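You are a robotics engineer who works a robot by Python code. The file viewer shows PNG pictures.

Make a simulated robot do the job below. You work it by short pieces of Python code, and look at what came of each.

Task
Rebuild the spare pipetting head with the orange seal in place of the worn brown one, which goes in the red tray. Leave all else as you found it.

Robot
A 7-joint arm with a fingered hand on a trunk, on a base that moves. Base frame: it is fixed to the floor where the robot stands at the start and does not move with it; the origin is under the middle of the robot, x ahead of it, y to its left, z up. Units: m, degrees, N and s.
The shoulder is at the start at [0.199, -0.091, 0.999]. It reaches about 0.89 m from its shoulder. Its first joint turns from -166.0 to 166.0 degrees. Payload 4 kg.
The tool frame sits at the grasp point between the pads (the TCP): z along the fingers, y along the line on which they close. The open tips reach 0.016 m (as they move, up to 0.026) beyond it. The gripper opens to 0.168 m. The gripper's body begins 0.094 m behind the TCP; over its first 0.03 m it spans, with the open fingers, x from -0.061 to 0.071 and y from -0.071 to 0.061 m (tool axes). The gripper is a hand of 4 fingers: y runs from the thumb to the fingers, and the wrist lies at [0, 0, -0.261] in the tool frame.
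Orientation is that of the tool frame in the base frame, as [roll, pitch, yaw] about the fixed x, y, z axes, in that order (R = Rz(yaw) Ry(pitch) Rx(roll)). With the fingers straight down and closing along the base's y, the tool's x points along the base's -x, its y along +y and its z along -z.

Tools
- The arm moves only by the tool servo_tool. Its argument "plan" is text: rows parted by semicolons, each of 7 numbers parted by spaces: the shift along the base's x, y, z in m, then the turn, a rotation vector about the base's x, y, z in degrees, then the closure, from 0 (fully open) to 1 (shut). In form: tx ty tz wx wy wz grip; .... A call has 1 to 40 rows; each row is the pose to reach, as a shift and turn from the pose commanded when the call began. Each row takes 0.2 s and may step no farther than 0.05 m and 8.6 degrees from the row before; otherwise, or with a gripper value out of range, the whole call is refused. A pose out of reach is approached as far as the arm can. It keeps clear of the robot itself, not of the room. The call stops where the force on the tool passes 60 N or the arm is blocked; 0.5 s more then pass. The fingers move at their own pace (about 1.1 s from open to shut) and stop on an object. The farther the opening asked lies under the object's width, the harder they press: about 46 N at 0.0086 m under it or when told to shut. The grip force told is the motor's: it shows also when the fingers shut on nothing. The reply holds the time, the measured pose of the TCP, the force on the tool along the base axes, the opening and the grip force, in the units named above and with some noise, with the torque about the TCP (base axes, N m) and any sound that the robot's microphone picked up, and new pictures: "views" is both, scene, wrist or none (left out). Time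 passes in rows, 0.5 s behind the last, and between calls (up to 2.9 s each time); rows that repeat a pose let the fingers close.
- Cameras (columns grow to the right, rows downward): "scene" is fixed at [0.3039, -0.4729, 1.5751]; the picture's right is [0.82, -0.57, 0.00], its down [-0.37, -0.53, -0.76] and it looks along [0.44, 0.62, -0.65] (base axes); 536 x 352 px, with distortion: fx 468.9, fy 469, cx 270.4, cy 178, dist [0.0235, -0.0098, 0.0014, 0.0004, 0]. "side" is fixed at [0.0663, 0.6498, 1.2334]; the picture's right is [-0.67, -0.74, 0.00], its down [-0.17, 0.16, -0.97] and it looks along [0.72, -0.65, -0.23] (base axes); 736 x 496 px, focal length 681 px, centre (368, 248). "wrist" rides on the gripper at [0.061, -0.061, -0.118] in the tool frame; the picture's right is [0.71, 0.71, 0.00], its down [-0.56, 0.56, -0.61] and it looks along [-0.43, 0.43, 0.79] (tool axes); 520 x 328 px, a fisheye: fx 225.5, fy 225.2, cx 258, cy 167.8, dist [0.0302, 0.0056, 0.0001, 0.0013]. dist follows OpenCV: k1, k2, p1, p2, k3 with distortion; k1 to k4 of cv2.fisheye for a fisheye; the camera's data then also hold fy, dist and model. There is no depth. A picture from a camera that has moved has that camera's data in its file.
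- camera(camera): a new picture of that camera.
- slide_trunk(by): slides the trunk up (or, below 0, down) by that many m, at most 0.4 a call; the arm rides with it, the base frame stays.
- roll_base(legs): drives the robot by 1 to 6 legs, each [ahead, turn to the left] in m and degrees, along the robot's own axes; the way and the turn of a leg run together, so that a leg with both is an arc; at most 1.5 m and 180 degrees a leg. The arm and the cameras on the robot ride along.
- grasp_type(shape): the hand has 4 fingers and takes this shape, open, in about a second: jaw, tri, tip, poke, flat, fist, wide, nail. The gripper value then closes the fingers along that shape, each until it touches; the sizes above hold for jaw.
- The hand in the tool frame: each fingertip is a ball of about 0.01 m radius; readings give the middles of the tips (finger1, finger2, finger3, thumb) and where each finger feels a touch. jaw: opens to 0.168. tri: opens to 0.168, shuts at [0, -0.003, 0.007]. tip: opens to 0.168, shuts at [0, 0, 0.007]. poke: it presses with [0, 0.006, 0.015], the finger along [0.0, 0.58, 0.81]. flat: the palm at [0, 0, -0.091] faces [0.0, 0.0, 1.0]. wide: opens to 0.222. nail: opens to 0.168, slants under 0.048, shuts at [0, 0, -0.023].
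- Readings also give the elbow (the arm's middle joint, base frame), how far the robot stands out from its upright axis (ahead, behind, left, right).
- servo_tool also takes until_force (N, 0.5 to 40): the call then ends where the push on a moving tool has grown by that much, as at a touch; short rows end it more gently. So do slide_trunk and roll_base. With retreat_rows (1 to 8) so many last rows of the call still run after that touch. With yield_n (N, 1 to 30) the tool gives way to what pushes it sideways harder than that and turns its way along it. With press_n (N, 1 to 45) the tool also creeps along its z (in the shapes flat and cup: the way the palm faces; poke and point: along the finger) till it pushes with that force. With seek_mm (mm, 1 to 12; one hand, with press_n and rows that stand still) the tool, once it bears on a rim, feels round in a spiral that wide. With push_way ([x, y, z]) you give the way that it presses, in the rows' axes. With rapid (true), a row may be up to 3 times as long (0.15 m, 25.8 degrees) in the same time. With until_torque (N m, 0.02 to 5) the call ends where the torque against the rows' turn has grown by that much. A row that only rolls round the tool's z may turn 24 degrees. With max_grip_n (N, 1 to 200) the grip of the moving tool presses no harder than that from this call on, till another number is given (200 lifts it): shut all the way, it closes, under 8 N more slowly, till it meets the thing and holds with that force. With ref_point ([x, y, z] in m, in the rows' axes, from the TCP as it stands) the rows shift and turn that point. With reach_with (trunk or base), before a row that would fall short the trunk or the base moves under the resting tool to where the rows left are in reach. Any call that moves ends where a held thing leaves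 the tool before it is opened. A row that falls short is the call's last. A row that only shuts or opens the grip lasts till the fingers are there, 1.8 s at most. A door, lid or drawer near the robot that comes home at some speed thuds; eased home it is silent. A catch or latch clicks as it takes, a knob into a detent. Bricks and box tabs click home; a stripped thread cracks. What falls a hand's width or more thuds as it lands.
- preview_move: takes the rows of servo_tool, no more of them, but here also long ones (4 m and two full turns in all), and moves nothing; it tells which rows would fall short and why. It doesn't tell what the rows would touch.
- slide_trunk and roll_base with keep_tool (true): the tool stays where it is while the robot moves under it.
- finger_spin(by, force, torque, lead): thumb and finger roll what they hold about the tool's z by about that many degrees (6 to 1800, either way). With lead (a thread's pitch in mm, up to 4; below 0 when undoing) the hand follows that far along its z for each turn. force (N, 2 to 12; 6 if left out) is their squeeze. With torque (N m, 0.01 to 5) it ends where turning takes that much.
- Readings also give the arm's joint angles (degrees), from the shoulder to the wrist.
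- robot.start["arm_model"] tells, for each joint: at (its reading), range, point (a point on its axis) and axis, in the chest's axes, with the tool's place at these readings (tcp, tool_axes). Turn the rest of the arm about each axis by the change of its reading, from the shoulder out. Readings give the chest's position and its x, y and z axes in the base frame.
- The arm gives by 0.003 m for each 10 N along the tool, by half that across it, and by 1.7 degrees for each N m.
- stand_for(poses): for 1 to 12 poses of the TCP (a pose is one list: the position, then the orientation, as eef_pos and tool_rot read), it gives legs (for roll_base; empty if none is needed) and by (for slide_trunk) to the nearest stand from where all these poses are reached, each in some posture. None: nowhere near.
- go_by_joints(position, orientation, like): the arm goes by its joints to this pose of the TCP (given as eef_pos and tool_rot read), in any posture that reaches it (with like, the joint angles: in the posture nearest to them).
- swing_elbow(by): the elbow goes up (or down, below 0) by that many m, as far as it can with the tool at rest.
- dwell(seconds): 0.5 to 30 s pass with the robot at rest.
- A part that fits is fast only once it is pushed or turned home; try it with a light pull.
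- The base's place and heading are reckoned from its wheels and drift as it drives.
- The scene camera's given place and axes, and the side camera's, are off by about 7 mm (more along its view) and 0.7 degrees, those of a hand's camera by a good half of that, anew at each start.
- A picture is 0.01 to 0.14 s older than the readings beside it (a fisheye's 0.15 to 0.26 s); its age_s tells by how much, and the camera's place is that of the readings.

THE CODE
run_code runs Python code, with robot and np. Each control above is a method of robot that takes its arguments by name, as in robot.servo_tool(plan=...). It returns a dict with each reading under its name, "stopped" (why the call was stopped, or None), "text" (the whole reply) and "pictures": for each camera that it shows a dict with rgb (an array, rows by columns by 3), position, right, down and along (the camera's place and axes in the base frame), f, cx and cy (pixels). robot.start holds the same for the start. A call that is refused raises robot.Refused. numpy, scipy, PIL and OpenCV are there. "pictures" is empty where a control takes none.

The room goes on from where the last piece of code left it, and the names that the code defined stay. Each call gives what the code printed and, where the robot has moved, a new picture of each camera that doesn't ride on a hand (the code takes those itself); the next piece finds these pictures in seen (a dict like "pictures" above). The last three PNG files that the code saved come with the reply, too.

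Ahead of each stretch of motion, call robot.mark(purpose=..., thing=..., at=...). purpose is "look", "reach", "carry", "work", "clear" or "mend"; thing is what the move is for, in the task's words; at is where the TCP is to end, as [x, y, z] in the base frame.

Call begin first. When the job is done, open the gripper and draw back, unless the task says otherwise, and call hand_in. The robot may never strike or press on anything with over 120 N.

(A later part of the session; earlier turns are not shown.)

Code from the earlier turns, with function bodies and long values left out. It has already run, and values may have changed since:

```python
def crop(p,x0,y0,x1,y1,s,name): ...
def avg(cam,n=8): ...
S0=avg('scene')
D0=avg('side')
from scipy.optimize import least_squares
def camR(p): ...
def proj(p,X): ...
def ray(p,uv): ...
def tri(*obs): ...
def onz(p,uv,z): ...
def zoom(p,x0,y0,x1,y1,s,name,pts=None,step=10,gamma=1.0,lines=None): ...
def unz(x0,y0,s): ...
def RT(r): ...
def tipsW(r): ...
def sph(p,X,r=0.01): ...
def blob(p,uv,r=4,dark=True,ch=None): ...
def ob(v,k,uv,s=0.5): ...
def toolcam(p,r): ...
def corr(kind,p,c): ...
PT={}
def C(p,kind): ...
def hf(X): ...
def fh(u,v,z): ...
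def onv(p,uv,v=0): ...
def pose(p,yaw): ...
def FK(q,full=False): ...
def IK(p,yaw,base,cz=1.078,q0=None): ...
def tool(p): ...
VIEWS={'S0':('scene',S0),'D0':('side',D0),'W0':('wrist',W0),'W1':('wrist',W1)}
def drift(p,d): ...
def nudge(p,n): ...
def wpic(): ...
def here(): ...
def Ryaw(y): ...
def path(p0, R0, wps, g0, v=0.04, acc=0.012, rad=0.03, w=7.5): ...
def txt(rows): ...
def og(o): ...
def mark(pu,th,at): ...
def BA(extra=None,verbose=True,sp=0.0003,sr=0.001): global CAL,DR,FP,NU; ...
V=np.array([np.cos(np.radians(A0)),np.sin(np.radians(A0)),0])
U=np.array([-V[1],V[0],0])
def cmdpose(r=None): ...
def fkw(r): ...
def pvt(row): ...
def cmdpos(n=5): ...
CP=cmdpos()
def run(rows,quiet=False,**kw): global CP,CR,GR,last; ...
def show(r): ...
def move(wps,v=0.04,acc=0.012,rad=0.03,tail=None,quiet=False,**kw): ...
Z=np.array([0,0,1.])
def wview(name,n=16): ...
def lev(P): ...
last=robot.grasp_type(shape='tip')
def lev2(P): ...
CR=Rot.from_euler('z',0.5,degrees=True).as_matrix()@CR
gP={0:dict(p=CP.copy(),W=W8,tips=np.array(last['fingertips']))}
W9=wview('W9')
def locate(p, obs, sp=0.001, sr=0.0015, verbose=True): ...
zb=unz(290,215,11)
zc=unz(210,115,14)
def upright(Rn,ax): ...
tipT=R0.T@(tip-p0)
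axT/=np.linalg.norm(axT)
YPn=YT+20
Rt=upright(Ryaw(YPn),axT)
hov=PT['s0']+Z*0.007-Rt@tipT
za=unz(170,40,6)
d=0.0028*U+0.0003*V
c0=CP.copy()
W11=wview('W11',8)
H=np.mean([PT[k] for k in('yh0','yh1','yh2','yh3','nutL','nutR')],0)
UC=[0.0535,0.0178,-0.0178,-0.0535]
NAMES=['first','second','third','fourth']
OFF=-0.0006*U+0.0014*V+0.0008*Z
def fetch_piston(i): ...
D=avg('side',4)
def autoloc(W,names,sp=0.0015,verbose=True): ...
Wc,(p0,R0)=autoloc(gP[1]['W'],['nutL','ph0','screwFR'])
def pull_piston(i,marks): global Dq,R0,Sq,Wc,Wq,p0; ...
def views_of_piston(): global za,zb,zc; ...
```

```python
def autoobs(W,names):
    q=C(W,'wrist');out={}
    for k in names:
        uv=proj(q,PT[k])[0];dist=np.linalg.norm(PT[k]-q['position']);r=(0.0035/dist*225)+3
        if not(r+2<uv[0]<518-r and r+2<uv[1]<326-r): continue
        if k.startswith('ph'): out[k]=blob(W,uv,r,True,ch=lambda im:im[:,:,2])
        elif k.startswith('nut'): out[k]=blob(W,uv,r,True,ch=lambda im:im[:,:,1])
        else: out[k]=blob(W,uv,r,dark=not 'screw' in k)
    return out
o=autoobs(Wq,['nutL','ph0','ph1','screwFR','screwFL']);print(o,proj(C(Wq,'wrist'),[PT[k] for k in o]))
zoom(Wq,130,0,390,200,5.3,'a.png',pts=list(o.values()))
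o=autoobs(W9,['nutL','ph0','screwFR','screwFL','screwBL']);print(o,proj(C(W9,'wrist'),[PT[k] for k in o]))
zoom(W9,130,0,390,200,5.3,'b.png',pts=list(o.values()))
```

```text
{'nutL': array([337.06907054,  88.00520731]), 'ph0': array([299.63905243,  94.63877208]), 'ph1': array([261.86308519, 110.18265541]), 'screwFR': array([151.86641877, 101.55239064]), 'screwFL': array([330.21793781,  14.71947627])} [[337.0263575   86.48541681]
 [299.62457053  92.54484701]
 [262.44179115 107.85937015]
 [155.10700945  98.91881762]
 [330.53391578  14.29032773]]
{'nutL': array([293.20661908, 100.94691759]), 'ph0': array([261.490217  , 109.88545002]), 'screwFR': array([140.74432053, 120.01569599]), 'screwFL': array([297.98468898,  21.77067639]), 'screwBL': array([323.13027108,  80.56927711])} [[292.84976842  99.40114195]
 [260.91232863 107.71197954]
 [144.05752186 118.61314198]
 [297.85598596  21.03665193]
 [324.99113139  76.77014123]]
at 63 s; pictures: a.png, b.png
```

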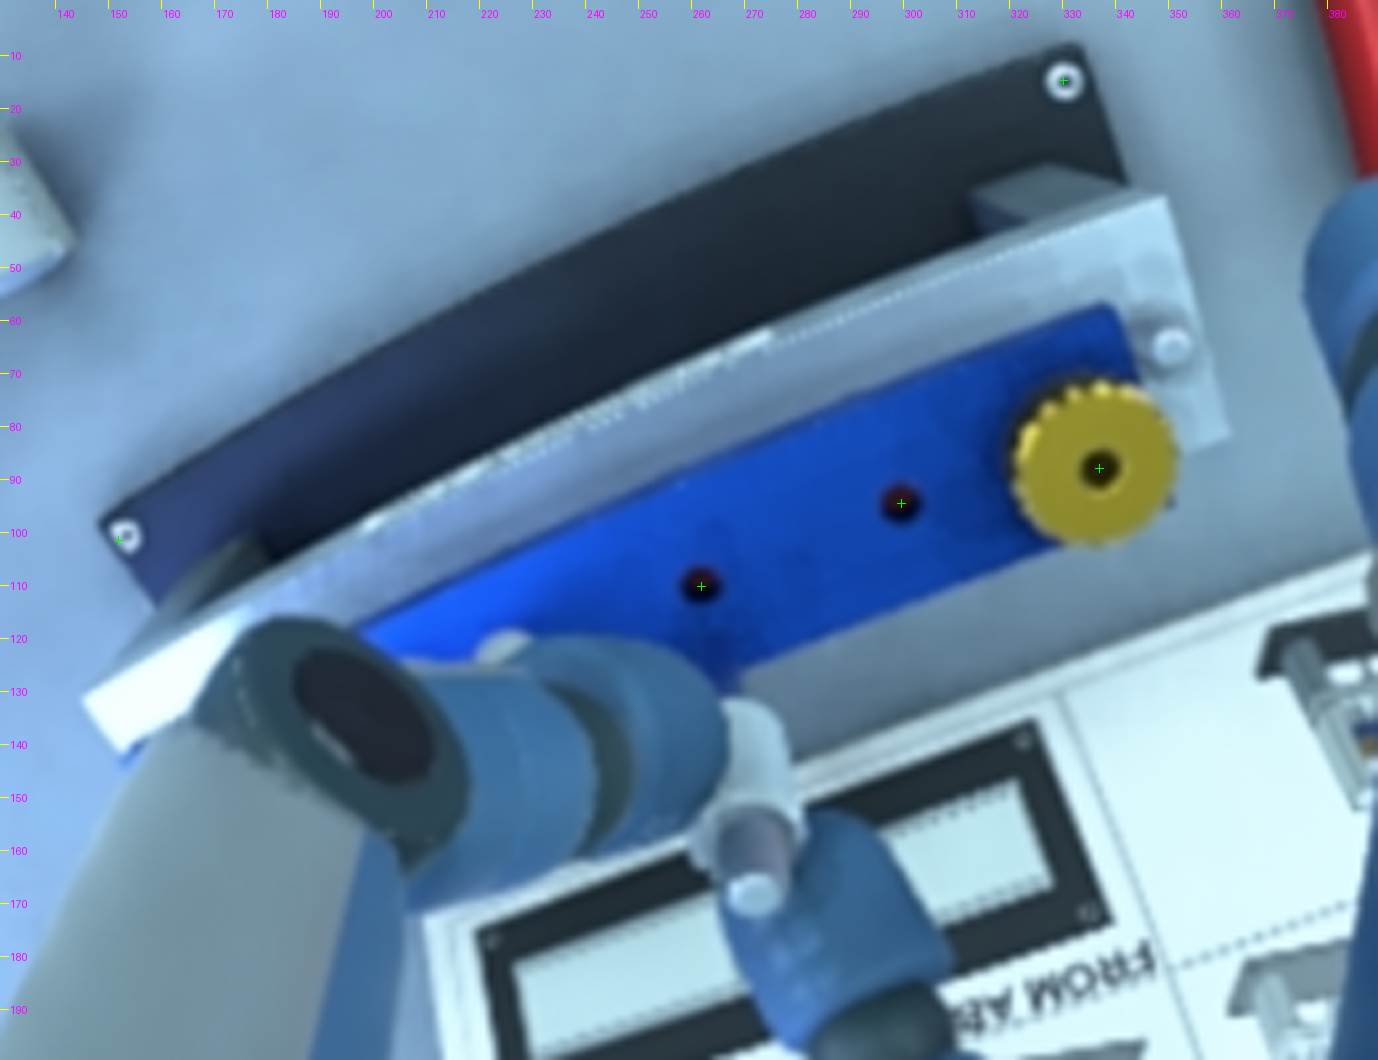

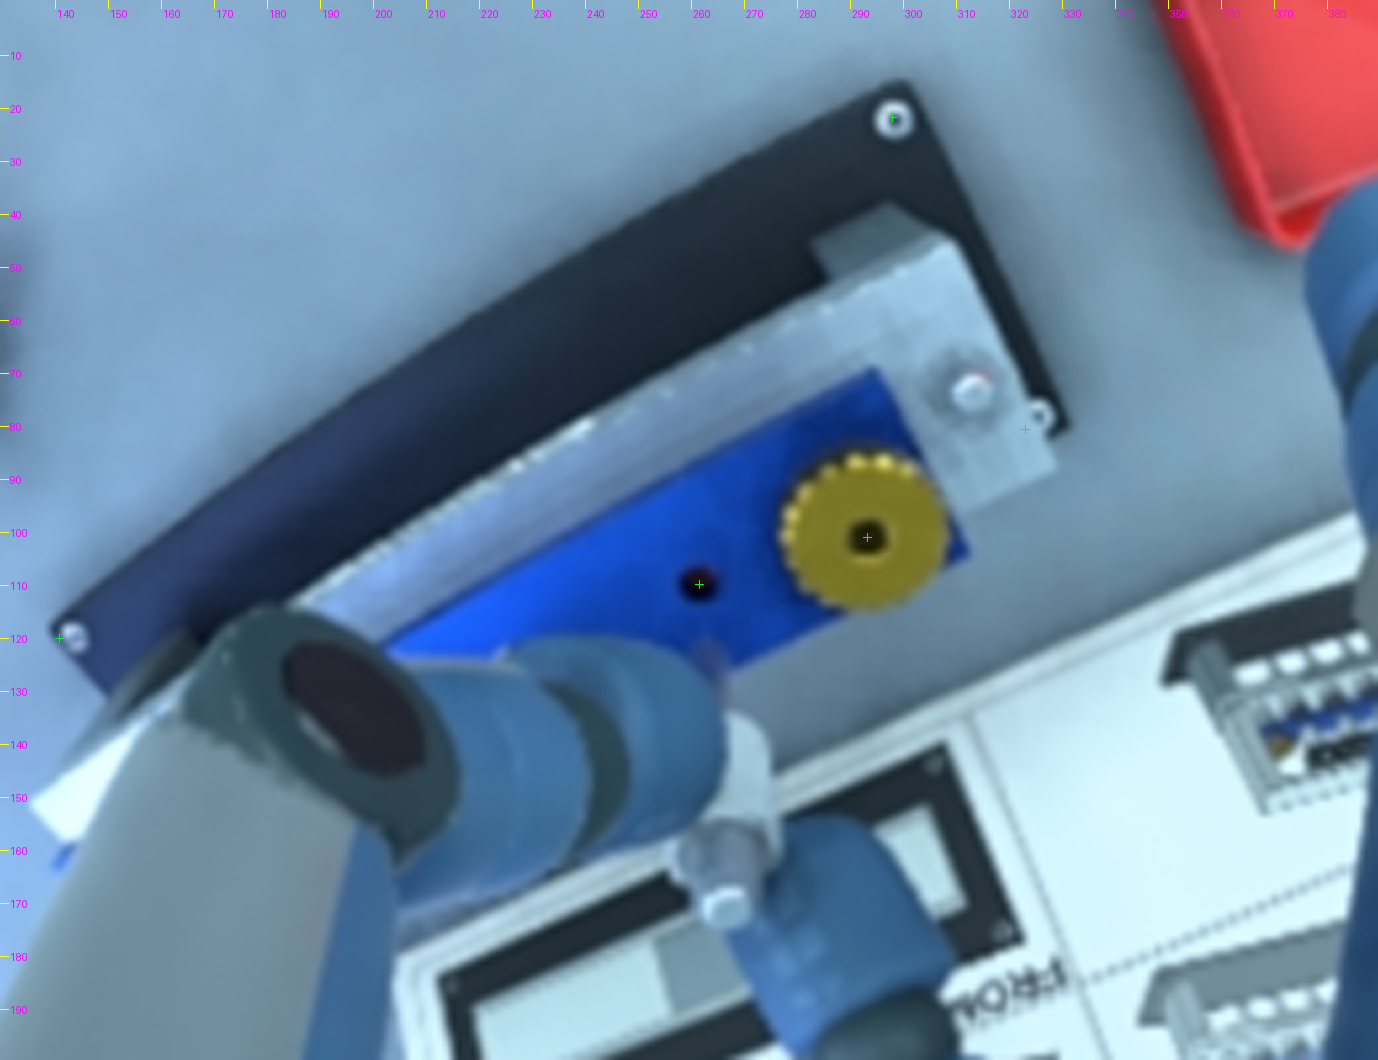

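```python
z5=unz(130,0,5.3);z6=unz(130,20,5)
for v,ks in[('Wq1',['nutL','ph0','ph1']),('W9',['nutL','ph0']),('Wp1',['nutL','ph0']),('W8',['nutL'])]:
    for k,uv in autoobs(VIEWS[v][1],ks).items(): ob(v,k,uv,.25)
ob('Wq1','screwFL',z5(1064,81),.25);ob('Wq1','screwFR',z5(125,536),.3);ob('W9','screwFL',z5(894,119),.25);ob('W9','screwFR',z5(73,636),.3);ob('W9','screwBL',z5(1040,415),.4)
ob('W8','screwFL',z6(888,23),.25);ob('Wp1','screwFR',z6(54,478),.3)
ob('Wq1','deckFLtop',z5(1167,199),.6);ob('W9','plBL',z5(973,553),.6);ob('W8','plBL',z6(997,570),.6);ob('W8','deckFLtop',z6(978,177),.6);ob('Wp1','deckFLtop',z6(1226,128),.6)
ob('D0','ph0',unz(290,215,11)(371,984),.3);ob('S0','ph0',unz(210,115,14)(427,819),.3);ob('D0','ph1',blob(Dq,proj(C(D0,'side'),PT['ph1'])[0],4.5,ch=lambda im:im[:,:,2]),.5)
ob('W11','s1',blob(W11,unz(170,40,6)(981,459),8),.2)
def lev3(P):
    return np.array(list(lev2(P))+[(P['ph0'][2]-P['plFL'][2])/0.0003,(P['ph1'][2]-P['plFL'][2])/0.0003])
BA(lev3,sp=0.0008,verbose=('s','yh','nut','rest','ph','pl'));print({k:np.round(v[:3]*1000,1) for k,v in NU.items()})
H=np.mean([PT[k] for k in('yh0','yh1','yh2','yh3','nutL','nutR')],0);H[2]=0;print([hf(PT[k]) for k in('yh0','yh1','yh2','yh3','nutL','nutR','ph0','ph1','s0','s1','s2','s3')])
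for v in('W8','W9','Wp1','Wq1','W10','W11'): print(v,hf(tool(nudge(VIEWS[v][1],NU[v]))[0])-hf(VIEWS[v][1]['cmd']))
```

```text
cost 82.0 541 [('S0', 'yBR', array([ 0.2, -1.6])), ('D0', 'motFR', array([-1.1,  0.1])), ('W0', 'sealtop', array([-1.2,  0. ])), ('W4', 'plFL', array([ 0.7, -1.6])), ('W4', 'postTR', array([-0.5, -1.1])), ('W7', 'sealtop', array([-0.6,  1.2])), ('W0', 'W0', 'dot3', array([-0.1, -1.2])), ('D0', 'W1', 'dot1', array([-1.1,  0.2])), ('D0', 'W1', 'dot3', array([-1.8,  0.8])), ('D0', 'W1', 'dot2', array([-2.7, -1.2])), ('D0', 'W2', 'dot1', array([ 1.5, -0.1]))]
scene [ 5.5 -0.7  9.9] [-0.12 -0.97  0.  ] sd [2.3 2.3 2.8] [0.14 0.14 0.12]
side [ 0.7 -3.2  0.7] [ 0.36 -0.57 -0.15] sd [1.8 1.6 2.1] [0.1  0.13 0.09]
wrist [-4.4 -0.3  6.9] [ 0.24 -0.15  0.03] sd [0.5 0.6 0.7] [0.1  0.13 0.12]
FP [ 0.07567029 -0.05045286  0.01019397  0.01127525] {'W2': array([ 0.07244694, -0.04893064]), 'W4': array([ 0.07555387, -0.0511754 ])} DR [ 0.00260764 -0.00345457  0.00095941]
screwFL [0.6413 0.2213 0.862 ] [0.5 0.5 0.6]
screwFR [ 0.6745 -0.0399  0.862 ] [0.8 0.9 0.6]
sealtop [ 0.8082 -0.1587  0.8634] [1.1 1.2 1. ]
s0 [0.5439 0.453  0.8854] [0.8 0.8 0.9]
s1 [0.5377 0.5024 0.8854] [0.8 0.9 0.9]
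s2 [0.5312 0.5519 0.8854] [0.9 1.1 0.9]
s3 [0.5251 0.6017 0.8853] [1.  1.2 1. ]
sscrew0 [0.5468 0.4311 0.8855] [1.  1.2 1.7]
screwBL [0.7242 0.2323 0.862 ] [0.6 0.6 0.6]
restscrew [0.7039 0.5482 0.8543] [2.1 2.8 2.9]
yh0 [0.6929 0.1492 1.0045] [0.5 0.6 0.3]
yh1 [0.6972 0.1136 1.0045] [0.6 0.6 0.4]
yh2 [0.7019 0.0782 1.0045] [0.6 0.6 0.4]
yh3 [0.706  0.0427 1.0046] [0.6 0.6 0.4]
nutR [0.71   0.013  0.9847] [0.7 0.7 0.5]
nutL [0.6888 0.1791 0.9848] [0.5 0.5 0.5]
plFR [ 0.6937 -0.0019  0.9686] [0.7 0.8 0.6]
plBR [0.7298 0.0017 0.9686] [0.9 0.9 0.6]
plFL [0.6687 0.1903 0.9686] [0.8 0.8 0.5]
plBL [0.7052 0.1953 0.9686] [0.7 0.6 0.6]
ph0 [0.693  0.1495 0.9687] [0.5 0.5 0.5]
ph1 [0.6976 0.1139 0.9686] [0.6 0.6 0.6]
{'W0': array([ 0. , -0. , -0.3]), 'W1': array([-0.8,  3.4,  0.2]), 'W2': array([ 0.5, -0.1, -0.3]), 'W3': array([ 0.7, -0. ,  0.1]), 'W4': array([-0.4, -1.5,  0.6]), 'W5': array([ 0.6, -0.1,  0.1]), 'W6': array([0., 0., 0.]), 'W7': array([-0. ,  0.1,  1. ]), 'W8': array([-0.3,  0.8,  0.2]), 'W9': array([-0.6,  0. , -1.3]), 'W10': array([ 0.1, -0. ,  1.2]), 'W11': array([ 0.3, -1.2, -0. ]), 'Wp1': array([-0.1, -0.4, -0.3]), 'Wq1': array([ 0. ,  0.7, -2.5])}
[array([0.0536, 0.0003, 1.0045]), array([0.0178, 0.    , 1.0045]), array([-0.0179,  0.0001,  1.0045]), array([-0.0537, -0.0003,  1.0046]), array([0.0838, 0.0001, 0.9848]), array([-0.0837, -0.0002,  0.9847]), array([0.054 , 0.0004, 0.9687]), array([0.018 , 0.0004, 0.9686]), array([ 0.374 , -0.1086,  0.8854]), array([ 0.4238, -0.1085,  0.8854]), array([ 0.4737, -0.1085,  0.8854]), array([ 0.5239, -0.1083,  0.8853])]
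W8 [ 0.0005 -0.0004  0.0001]
W9 [ 0.0008 -0.0005 -0.0012]
Wp1 [-0.0016 -0.0007  0.    ]
Wq1 [ 0.0002 -0.0001 -0.0027]
W10 [0.0001 0.0002 0.0014]
W11 [-0.0006  0.0005 -0.0002]
at 63 s; pictures: none, as the robot has not moved
```

```python
UC=[0.054,0.018,-0.018,-0.054];UN=0.084
for i in range(4): PT['ph%d'%i]=fh(UC[i],0.0002,0.9686)
def locate(p,obs,sp=0.0012,sr=0.0012,sz=0.0006,verbose=True):
    def f(n):
        q=C(nudge(p,n),'wrist');e=[(proj(q,X)[0]-uv)/s for X,uv,s in obs]
        return np.concatenate(e+[n/[sp,sp,sz,sr,sr,sr]])
    n=least_squares(f,np.zeros(6),x_scale=0.001).x;q=nudge(p,n)
    if verbose: print('nudge mm',np.round(n[:3]*1000,1),'deg',np.round(np.degrees(n[3:]),2),'res',[np.round(proj(C(q,'wrist'),X)[0]-uv,1) for X,uv,s in obs])
    return C(q,'wrist'),tool(q)
def autoloc(W,names,**k):
    return locate(W,[(PT[n],uv,.35) for n,uv in autoobs(W,names).items()],**k)
def piston_pose(tops,tips):
    global tipT,axT
    Dc=C(D0,'side');Sc=C(S0,'scene');cams=[(Wc,za),(Dc,zb),(Sc,zc)]
    top,e1=tri(*[(c_,z_(*u)) for (c_,z_),u in zip(cams,tops) if u]);tip,e2=tri(*[(c_,z_(*u)) for (c_,z_),u in zip(cams,tips) if u])
    tipT=R0.T@(tip-p0);topT=R0.T@(top-p0);axT=(tipT-topT)/np.linalg.norm(tipT-topT)
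    print('topT',np.round(topT,4),e1,'tipT',np.round(tipT,4),e2,'lean',np.round(np.degrees(axT[:2]),1))
Wc,(p0,R0)=autoloc(Wq,['nutL','ph0','ph1'])
piston_pose([(420,895),(290,92),(335,155)],[(315,275),(326,842),(357,722)])
def to_rack(i,lean=1.0):
    global Rt,hov
    ax=axT*[lean,lean,1];Rt=upright(Ryaw(YPn),ax/np.linalg.norm(ax))
    hov=PT['s%d'%i]+Z*0.008-Rt@tipT
    mark('carry',NAMES[i]+' piston',hov-Z*0.036)
    move([(CP+Z*0.004+(hov-CP)*[.1,.1,0],),(fh(0.25,-0.06,1.05),),(hov+Z*0.055,Rt),(hov,None,None,0.02)],rad=0.05)
    return rack_check(i)
def rack_check(i):
    global W,dcorr,hgt
    W=wview('Wr%d'%i)
    ks=['s%d'%j for j in range(i,min(i+2,4))]
    o=autoobs(W,ks)
    Wc,(p0,R0)=locate(W,[(PT[k],uv,.25) for k,uv in o.items()],sp=0.002,sz=0.0008)
    e=PT['s%d'%i]-(p0+R0@tipT);dcorr=e*[1,1,0];hgt=-e[2];print('correction uv',np.round([e@U,e@V],4),'height',round(hgt,4))
    zoom(W,200,60,360,190,8,'a.png',pts=list(o.values())+list(proj(Wc,[p0+R0@tipT,p0+R0@(tipT-axT*0.06)])))
to_rack(1)
```

```text
nudge mm [-0.9  0.5 -0.6] deg [ 0.    0.01 -0.  ] res [array([-0.3,  0.2]), array([ 0. , -0.1]), array([ 0.4, -0.3])]
topT [ 0.0029  0.0025 -0.0092] [array([-0.5,  0.2]), array([0.1, 0.5]), array([-0. , -0.4])] tipT [0.0011 0.0002 0.0514] [array([0.3, 0.9]), array([0.4, 0.3]), array([-0.2, -0. ])] lean [-1.7 -2.1]
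CMD [0.537  0.4991 0.9447] uvz [ 0.4206 -0.1096  0.9447] cam [0.5352 0.4978 0.9446] | clock: 66.4 | eef_pos: [0.5367, 0.499, 0.9447] | tool_rot: [178.0, -1.6, 117.0] | contact_force: [-0.4, -0.2, 0.2] | ft_torque: [0.01, 0.03, 0.03] | opening: 0.009 | grasp_force: 12.8 | fingertips: [[0.0979, -0.0001, 0.0054], [0.0, 0.0144, 0.0065], [-0.0982, -0.0003, 0.0048], [-0.0001, -0.0123, 0.006]] | touch: [-, [0.0016, 0.0081, 0.0056], -, [0.0009, -0.0047, 0.0076]] | joint angles: [40.9, -102.7, 22.1, 96.7, 0.0, 58.6, 40.9] | joints allow a turn about the tool's z of: [130.0, -210.0] | chest position: [0.1858, 0.2054, 1.0819]
nudge mm [-0.1 -1.7  0.4] deg [-0.01 -0.    0.03] res [array([0.1, 0.5]), array([-0.1, -0.4])]
correction uv [0.002  0.0013] height 0.0084
at 66 s; pictures: scene, side, a.png
```

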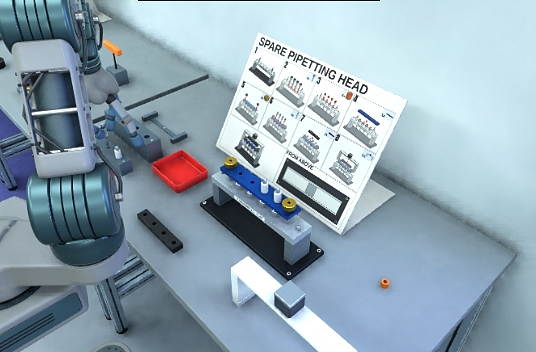

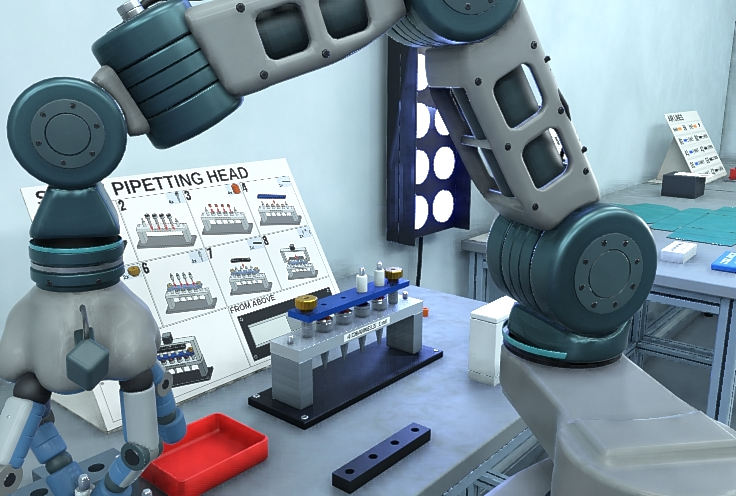

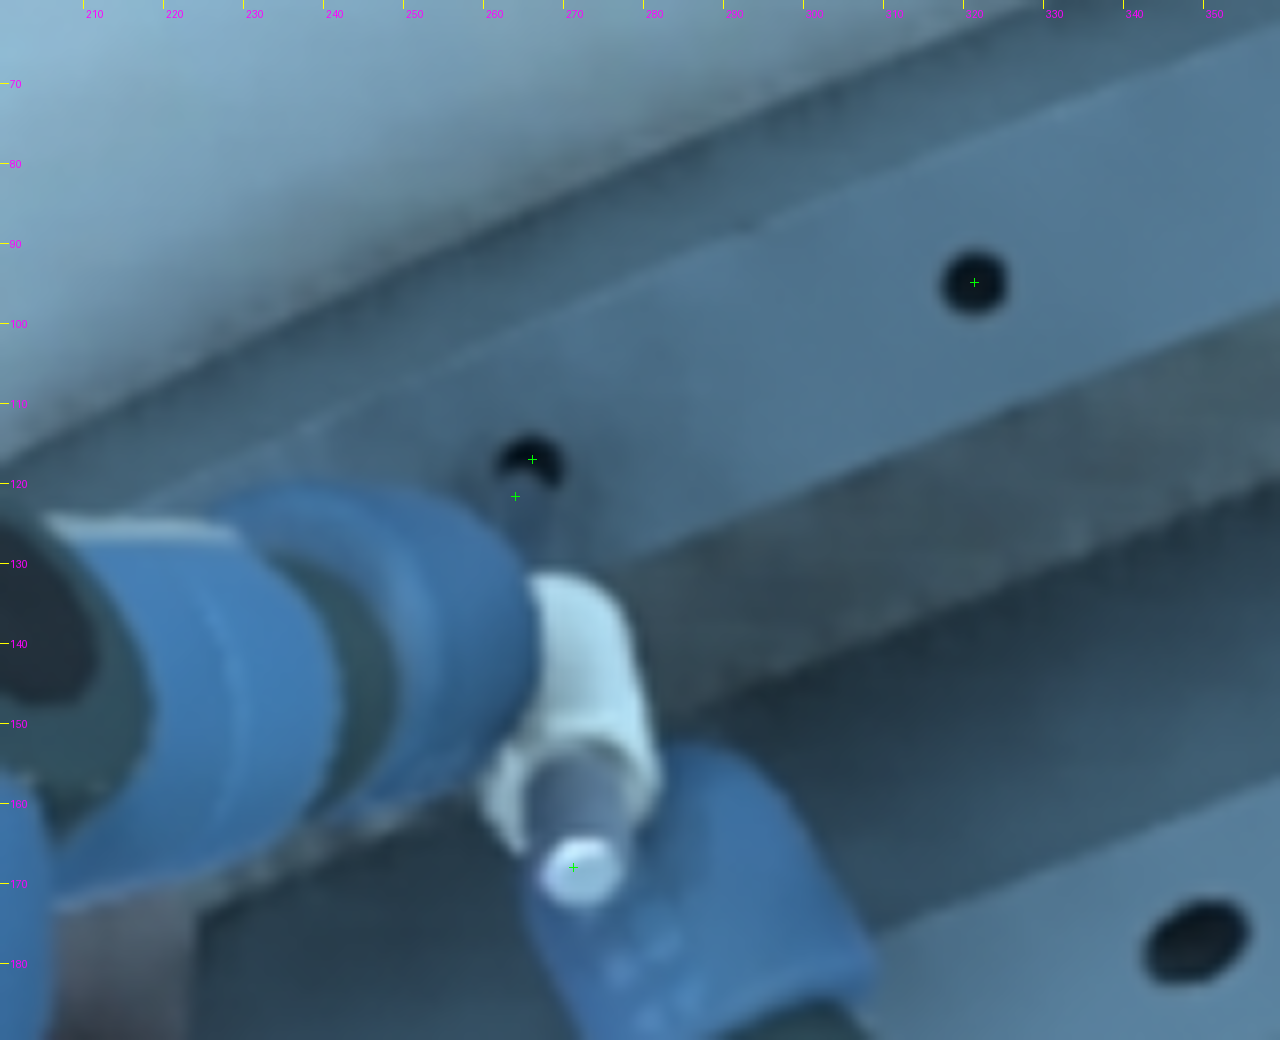

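```python
o=autoobs(W,['s2']);o['s1']=unz(200,60,8)(530,469)
Wc,(p0,R0)=locate(W,[(PT[k],uv,.25) for k,uv in o.items()],sp=0.002,sz=0.0008)
e=PT['s1']-(p0+R0@tipT);dcorr=e*[1,1,0];hgt=-e[2];print('correction uv',np.round([e@U,e@V],4),'height',round(hgt,4))
def sink(name,f=4,extra=0.003):
    c0=CP.copy();mark('carry',name,c0+dcorr-Z*(hgt+0.028))
    move([(c0+dcorr-Z*max(0.002,hgt-0.006),),(c0+dcorr-Z*(hgt+0.028+extra),)],v=0.0045,rad=0.001,until_force=f)
    s=c0[2]-CP[2];print('sunk',round(s,4),'expected',round(hgt+0.028,4));return abs(s-hgt-0.028)<0.003
ok=sink('second piston');gP[1]['rack']=CP.copy();gP[1]['Rr']=CR.copy()
W=avg('wrist',8);zoom(W,170,40,400,200,6,'a.png')
```

```text
nudge mm [-0.2 -1.3 -0.5] deg [-0.  0. -0.] res [array([-0.1,  0.1]), array([ 0.1, -0.1])]
correction uv [0.0017 0.0013] height 0.0075
CMD [0.5381 0.5009 0.9061] uvz [ 0.4222 -0.1083  0.9061] cam [0.5368 0.4999 0.9057] | clock: 68.5 | eef_pos: [0.5381, 0.5012, 0.9067] | tool_rot: [177.9, -1.8, 117.1] | contact_force: [-0.1, 0.2, 2.8] | ft_torque: [0.0, 0.01, 0.0] | opening: 0.0091 | grasp_force: 12.4 | fingertips: [[0.0979, -0.0001, 0.0054], [0.0, 0.0144, 0.0065], [-0.0982, -0.0003, 0.0048], [-0.0001, -0.0123, 0.006]] | touch: [-, [0.0008, 0.0088, 0.0061], -, [0.0007, -0.0053, 0.0071]] | joint angles: [40.9, -102.8, 26.0, 98.9, 0.0, 52.4, 40.9] | joints allow a turn about the tool's z of: [130.0, -210.0] | chest position: [0.1858, 0.2053, 1.082]
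sunk 0.0386 expected 0.0355
at 69 s; pictures: scene, side, a.png
```

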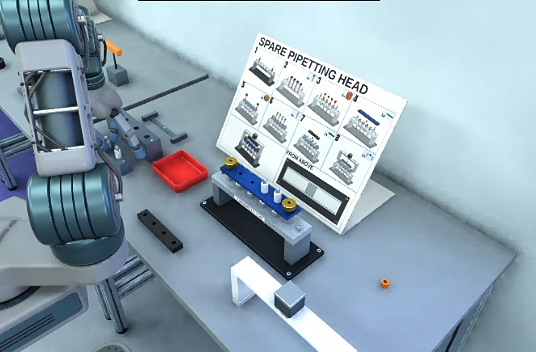

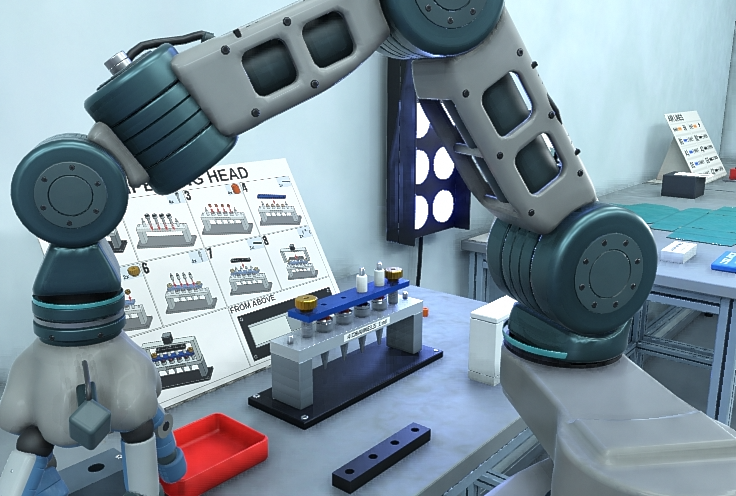

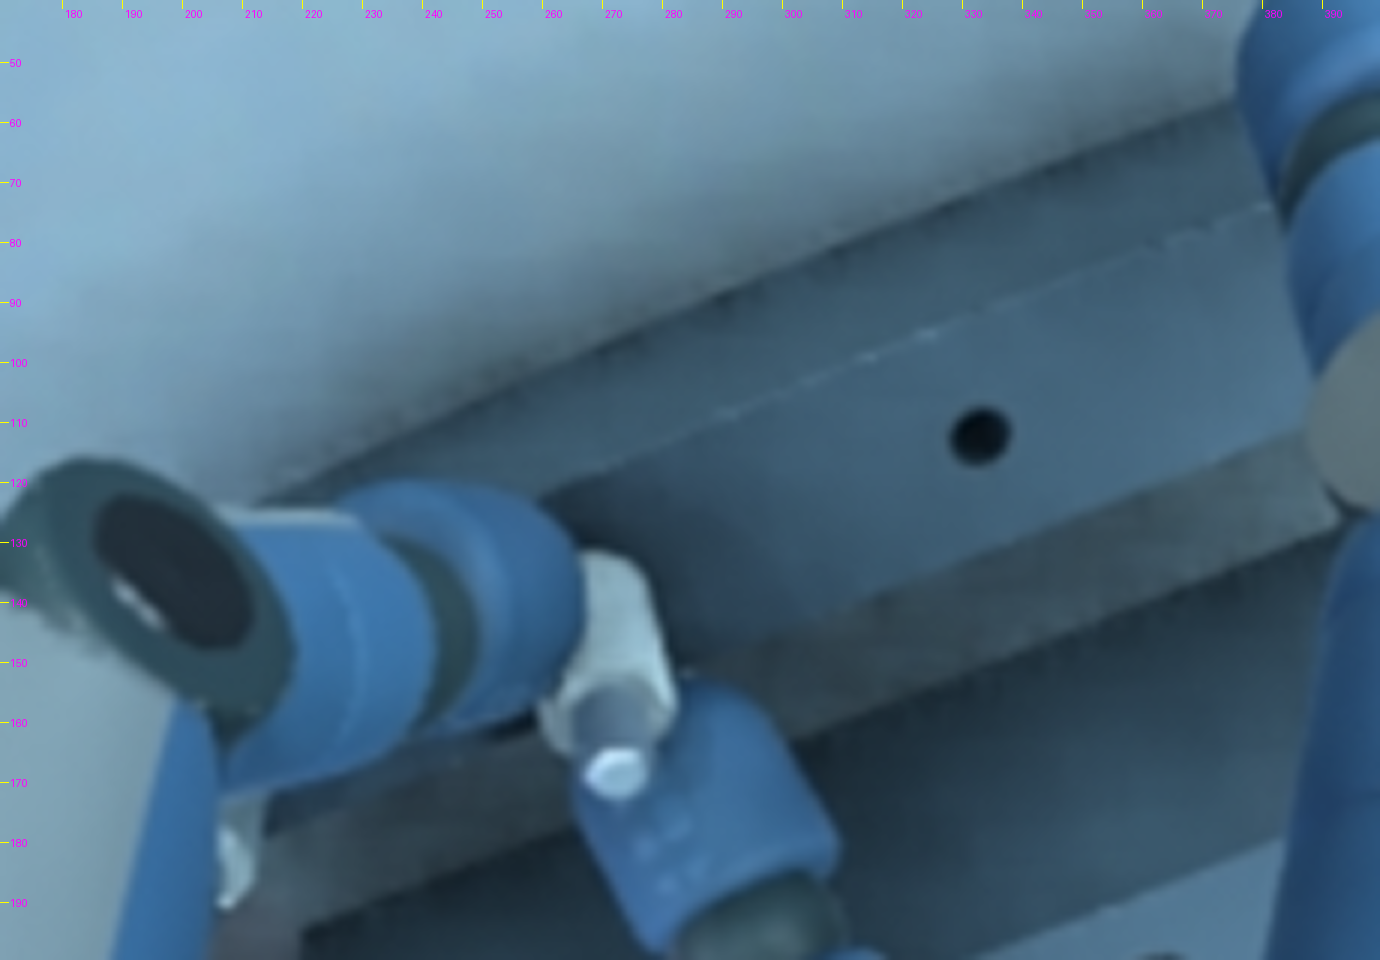

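```python
OFF=0.0012*U+0.0010*V+0.0008*Z
fetch_piston(2)
t=gP[2]['tips'];assert 0.024<t[1][1]-t[3][1]<0.030
pull_piston(2,['nutL','ph0','ph1','ph2'])
```

```text
CMD [0.7026 0.0794 0.9923] uvz [-0.0168  0.001   0.9923] cam [0.7017 0.0774 0.9927] | clock: 75.2 | eef_pos: [0.7026, 0.079, 0.993] | tool_rot: [179.7, -0.3, 117.3] | contact_force: [0.0, 0.1, -0.5] | ft_torque: [-0.03, -0.01, -0.03] | opening: 0.0148 | grasp_force: 11.7 | fingertips: [[0.1164, 0.0001, -0.0057], [-0.0002, 0.0142, 0.0051], [-0.1159, 0.0002, -0.0049], [0.0, -0.0139, 0.0047]] | touch: [-, [0.0009, 0.0071, 0.0052], -, [-0.0009, -0.0062, 0.005]] | joint angles: [70.6, -66.6, 15.7, 95.2, -1.0, 69.0, -24.3] | joints allow a turn about the tool's z of: [200.0, -150.0] | chest position: [0.186, 0.2053, 1.0801]
CMD [0.7027 0.0794 1.0444] uvz [-0.0168  0.0011  1.0444] cam [0.7008 0.0791 1.0444] | clock: 77.8 | eef_pos: [0.7026, 0.079, 1.0436] | tool_rot: [179.7, -0.3, 117.3] | contact_force: [-0.9, -0.1, -0.1] | ft_torque: [0.02, 0.02, -0.02] | opening: 0.0147 | grasp_force: 12.0 | fingertips: [[0.0973, 0.0, 0.0055], [-0.0002, 0.0142, 0.0051], [-0.1087, 0.0005, -0.0001], [0.0, -0.0139, 0.0047]] | touch: [-, [0.001, 0.0067, 0.0047], -, [-0.0013, -0.0063, 0.005]] | joint angles: [71.0, -67.2, 14.1, 87.4, -1.8, 78.4, -23.4] | joints allow a turn about the tool's z of: [200.0, -150.0] | chest position: [0.1857, 0.2047, 1.0805]
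nudge mm [-1.2  0.1 -0.6] deg [-0.    0.01  0.  ] res [array([-0.1,  0.2]), array([-0.2, -0.2]), array([ 0.1, -0.1]), array([ 0.2, -0.1])]
actual-cmd [ 0.0001 -0.0019 -0.0009]
at 78 s; pictures: scene, side, a.png, b.png, c.png
```

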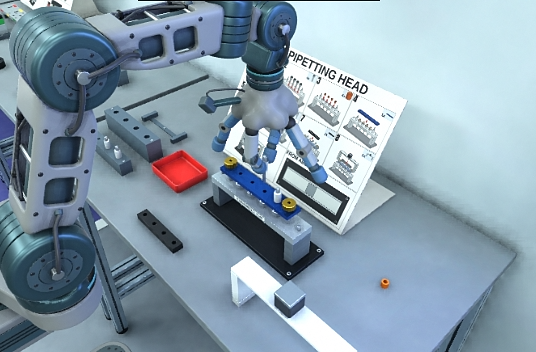

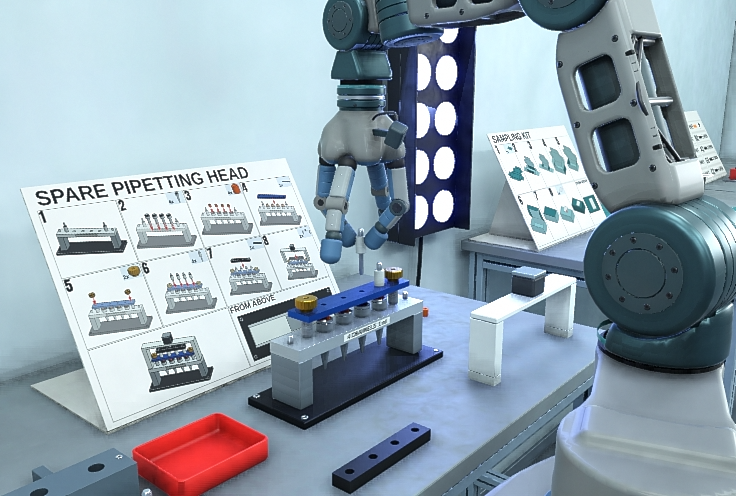

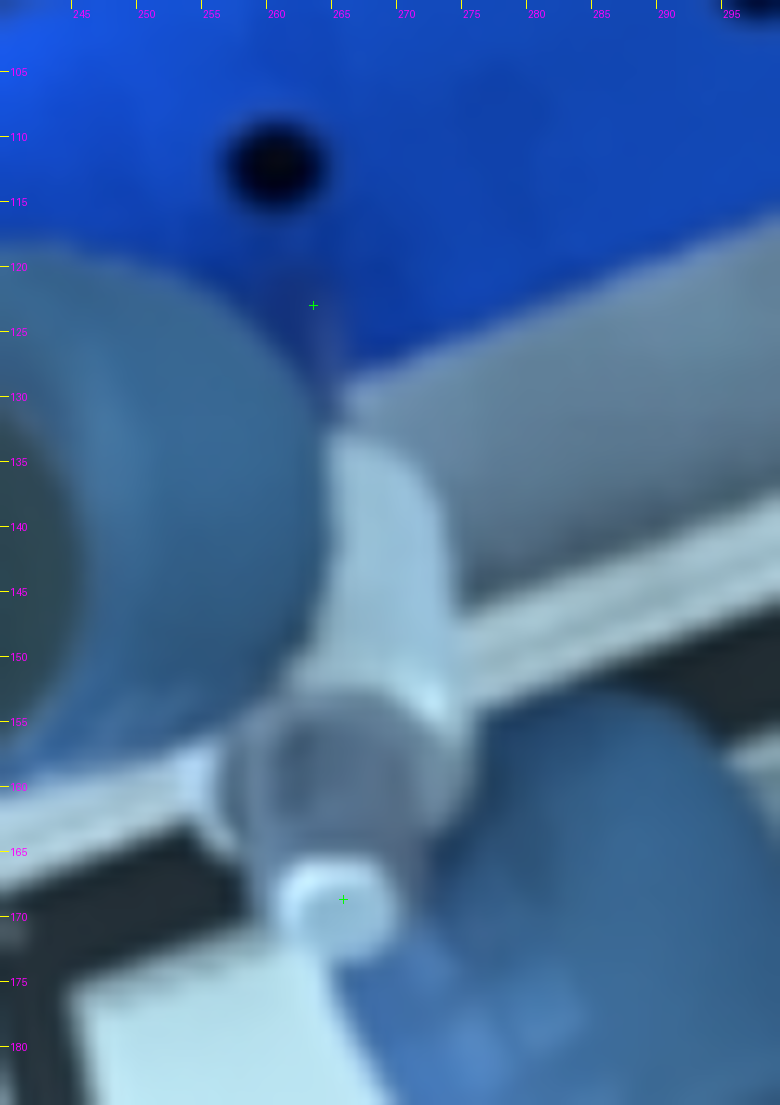

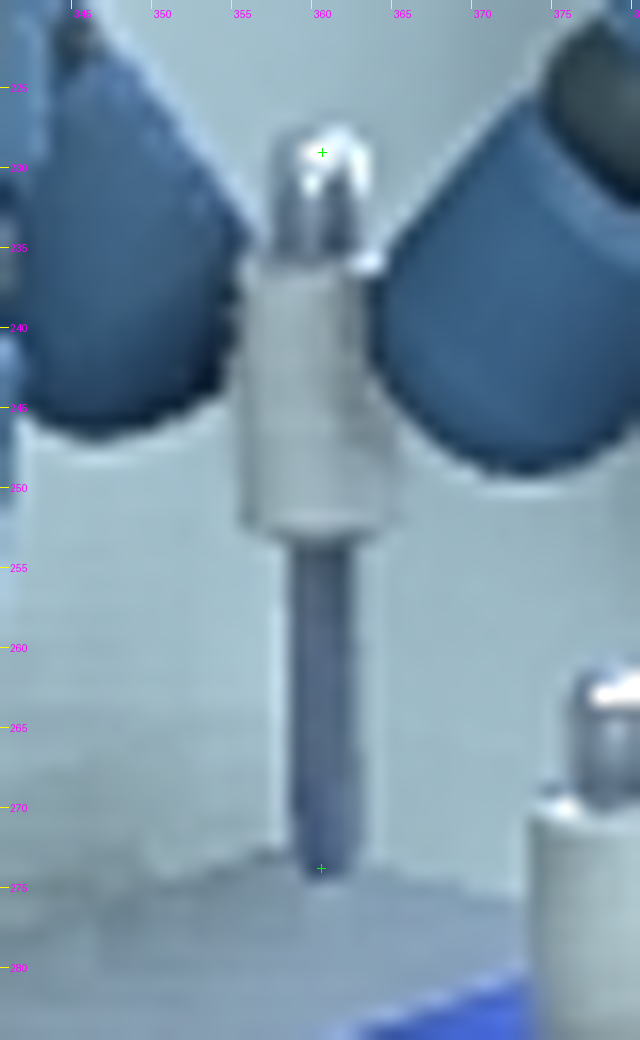

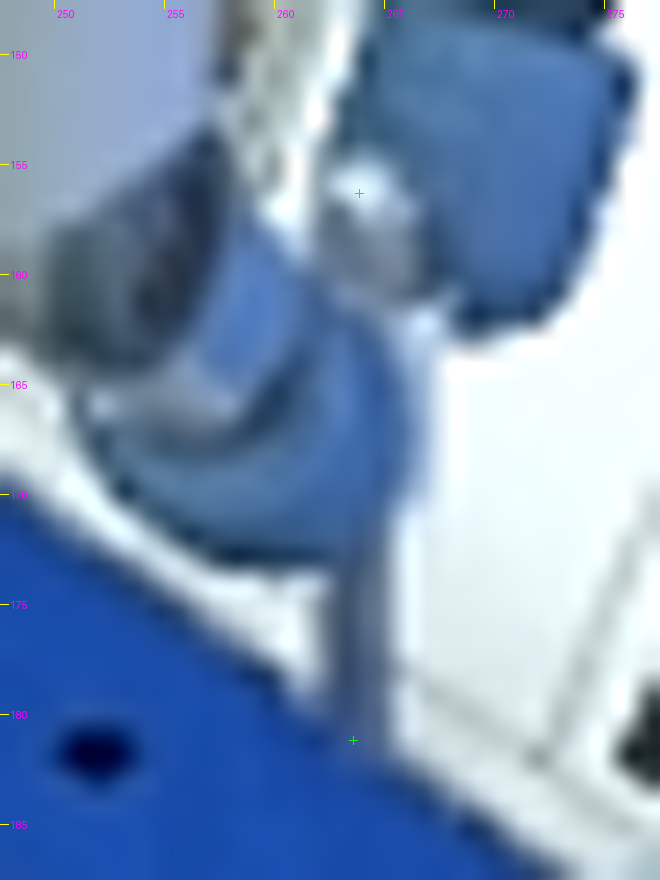

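```python
piston_pose([(338,910),(319,140),(360,185)],[(300,295),(327,872),(361,750)])
def to_rack(i,lean=1.0):
    global Rt,hov
    ax=axT*[lean,lean,1];Rt=upright(Ryaw(YPn),ax/np.linalg.norm(ax))
    hov=PT['s%d'%i]+Z*0.013-Rt@tipT+0.0012*U+0.001*V
    mark('carry',NAMES[i]+' piston',hov-Z*0.041)
    move([(CP+Z*0.012+(hov-CP)*[.1,.1,0],),(fh(0.25,-0.06,1.055),),(hov+Z*0.055,Rt),(hov,None,None,0.02)],rad=0.05)
    return rack_check(i)
to_rack(2)
```

```text
topT [-0.0001  0.001  -0.0089] [array([0.4, 0.2]), array([0.2, 0.1]), array([ 0., -0.])] tipT [-0.0006  0.0006  0.052 ] [array([0.1, 0.6]), array([0.2, 0.1]), array([-0.2,  0. ])] lean [-0.5 -0.5]
CMD [0.5311 0.5529 0.9504] uvz [ 0.4747 -0.1085  0.9504] cam [0.5294 0.5527 0.95  ] | clock: 82.3 | eef_pos: [0.5303, 0.5531, 0.949] | tool_rot: [179.6, -0.4, 117.2] | contact_force: [0.2, -0.3, -0.8] | ft_torque: [-0.03, -0.01, 0.01] | opening: 0.0149 | grasp_force: 12.0 | fingertips: [[0.0973, 0.0, 0.0055], [-0.0002, 0.0142, 0.0051], [-0.1087, 0.0005, -0.0001], [0.0, -0.0139, 0.0047]] | touch: [-, [0.0003, 0.0067, 0.0048], -, [-0.0006, -0.0072, 0.0048]] | joint angles: [34.3, -100.1, 30.1, 84.1, 0.3, 65.2, 44.4] | joints allow a turn about the tool's z of: [130.0, -210.0] | chest position: [0.1852, 0.2051, 1.0858]
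nudge mm [ 0.6 -2.5  0.8] deg [ 0.   -0.   -0.01] res [array([-0.3,  0. ]), array([0.2, 0. ])]
correction uv [ 0.0013 -0.0005] height 0.0132
at 82 s; pictures: scene, side, a.png
```

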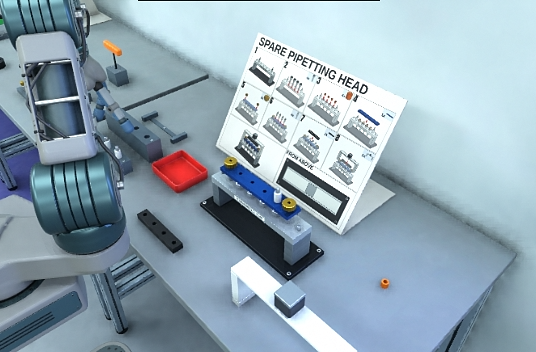

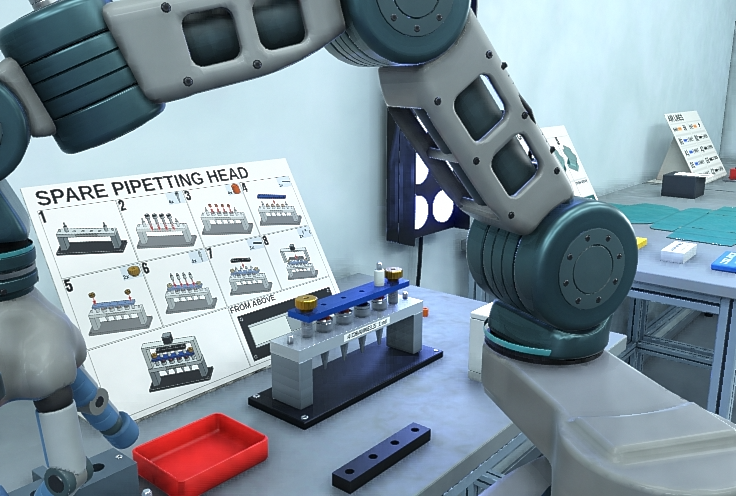

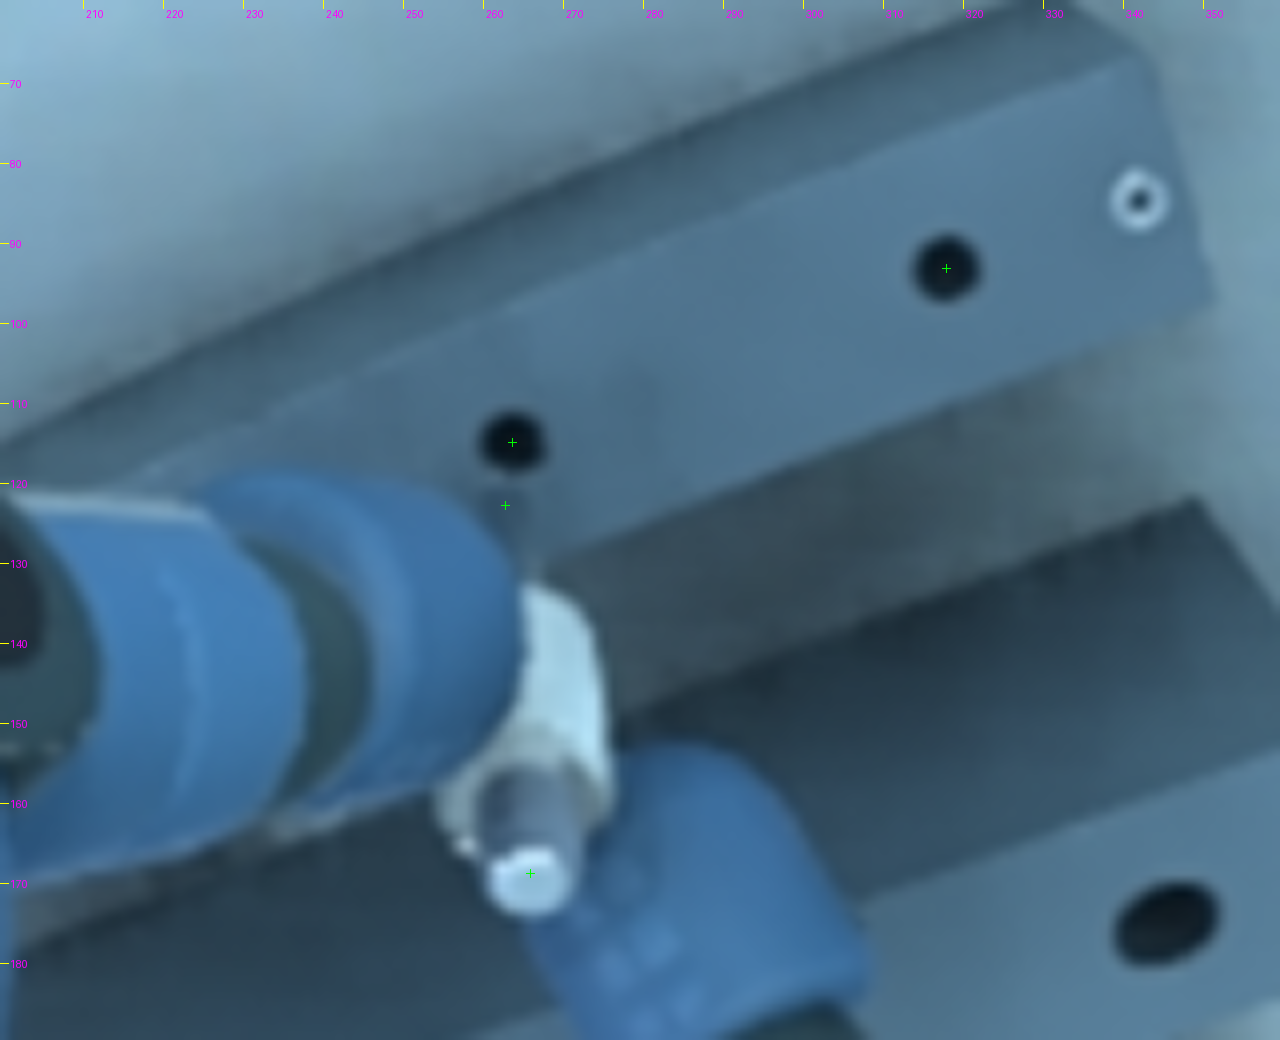

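```python
o=autoobs(W,['s2','s3'])
Wc,(p0,R0)=locate(W,[(PT[k],uv,.2) for k,uv in o.items()],sp=0.003,sz=0.002)
e=PT['s2']-(p0+R0@tipT);dcorr=e*[1,1,0];hgt=-e[2];print('correction uv',np.round([e@U,e@V],4),'height',round(hgt,4))
PT['sscrew1']=onz(Wc,unz(200,60,8)(1139,200),PT['s3'][2]+0.0005)
ok=sink('third piston');gP[2]['rack']=CP.copy();gP[2]['Rr']=CR.copy()
assert ok
fetch_piston(3)
t=gP[3]['tips'];assert 0.024<t[1][1]-t[3][1]<0.030
pull_piston(3,['ph0','ph1','ph2','ph3'])
```

```text
nudge mm [ 0.2 -2.5  1.9] deg [ 0.    0.   -0.01] res [array([-0.1, -0.1]), array([0.1, 0.1])]
correction uv [ 0.0013 -0.0001] height 0.0143
CMD [0.531  0.5542 0.9071] uvz [ 0.476  -0.1085  0.9071] cam [0.5319 0.5524 0.907 ] | clock: 85.3 | eef_pos: [0.5325, 0.5548, 0.9079] | tool_rot: [179.3, -0.5, 117.1] | contact_force: [0.3, -0.7, 1.0] | ft_torque: [0.05, 0.0, 0.05] | opening: 0.0149 | grasp_force: 12.5 | fingertips: [[0.0973, 0.0, 0.0055], [-0.0006, 0.0131, 0.0051], [-0.1087, 0.0005, -0.0001], [0.0, -0.0139, 0.0047]] | touch: [-, [0.0014, 0.0067, 0.0043], -, [-0.0015, -0.0063, 0.0045]] | joint angles: [34.6, -100.3, 34.0, 86.6, 0.1, 58.7, 44.4] | joints allow a turn about the tool's z of: [130.0, -210.0] | chest position: [0.185, 0.2048, 1.0856] | stopped in row 11: the force on the tool changed by as much as was asked; the commanded pose now lies on the row's line, as far along as the tool got
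sunk 0.0433 expected 0.0423
CMD [0.7072 0.0437 0.9923] uvz [-0.0528  0.001   0.9923] cam [0.7061 0.0436 0.9943] | clock: 92.5 | eef_pos: [0.7056, 0.0444, 0.9933] | tool_rot: [179.7, 0.0, 117.3] | contact_force: [0.5, -0.1, -0.1] | ft_torque: [0.01, 0.0, 0.0] | opening: 0.0131 | grasp_force: 11.6 | fingertips: [[0.1151, -0.0001, -0.0051], [0.0002, 0.0133, 0.0047], [-0.1153, 0.0009, -0.0047], [0.0, -0.0141, 0.0056]] | touch: [-, [-0.0013, 0.0071, 0.0055], -, [-0.001, -0.0067, 0.0065]] | joint angles: [74.7, -66.6, 18.9, 91.9, -0.5, 68.9, -28.9] | joints allow a turn about the tool's z of: [200.0, -140.0] | chest position: [0.1851, 0.2046, 1.0858]
CMD [0.7072 0.0437 1.0443] uvz [-0.0528  0.0009  1.0443] cam [0.7071 0.0435 1.0448] | clock: 95.1 | eef_pos: [0.7071, 0.0434, 1.0444] | tool_rot: [179.7, -0.1, 117.4] | contact_force: [0.0, -0.6, 0.1] | ft_torque: [0.01, 0.01, 0.01] | opening: 0.0131 | grasp_force: 12.1 | fingertips: [[0.0966, -0.0003, 0.0049], [0.0002, 0.0133, 0.0047], [-0.0983, -0.0004, 0.0045], [0.0, -0.0141, 0.0056]] | touch: [-, [-0.0012, 0.0075, 0.005], -, [-0.0016, -0.0073, 0.0056]] | joint angles: [71.9, -63.0, 15.7, 86.1, -1.0, 78.0, -29.1] | joints allow a turn about the tool's z of: [210.0, -140.0] | chest position: [0.1852, 0.2046, 1.0858]
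nudge mm [-0.8 -0.7 -0.6] deg [-0.01  0.    0.  ] res [array([-0.3,  0. ]), array([-0.1,  0.1]), array([ 0.1, -0. ]), array([ 0.2, -0.2])]
actual-cmd [-0.0008 -0.001  -0.0005]
at 95 s; pictures: scene, side, a.png, b.png, c.png
```

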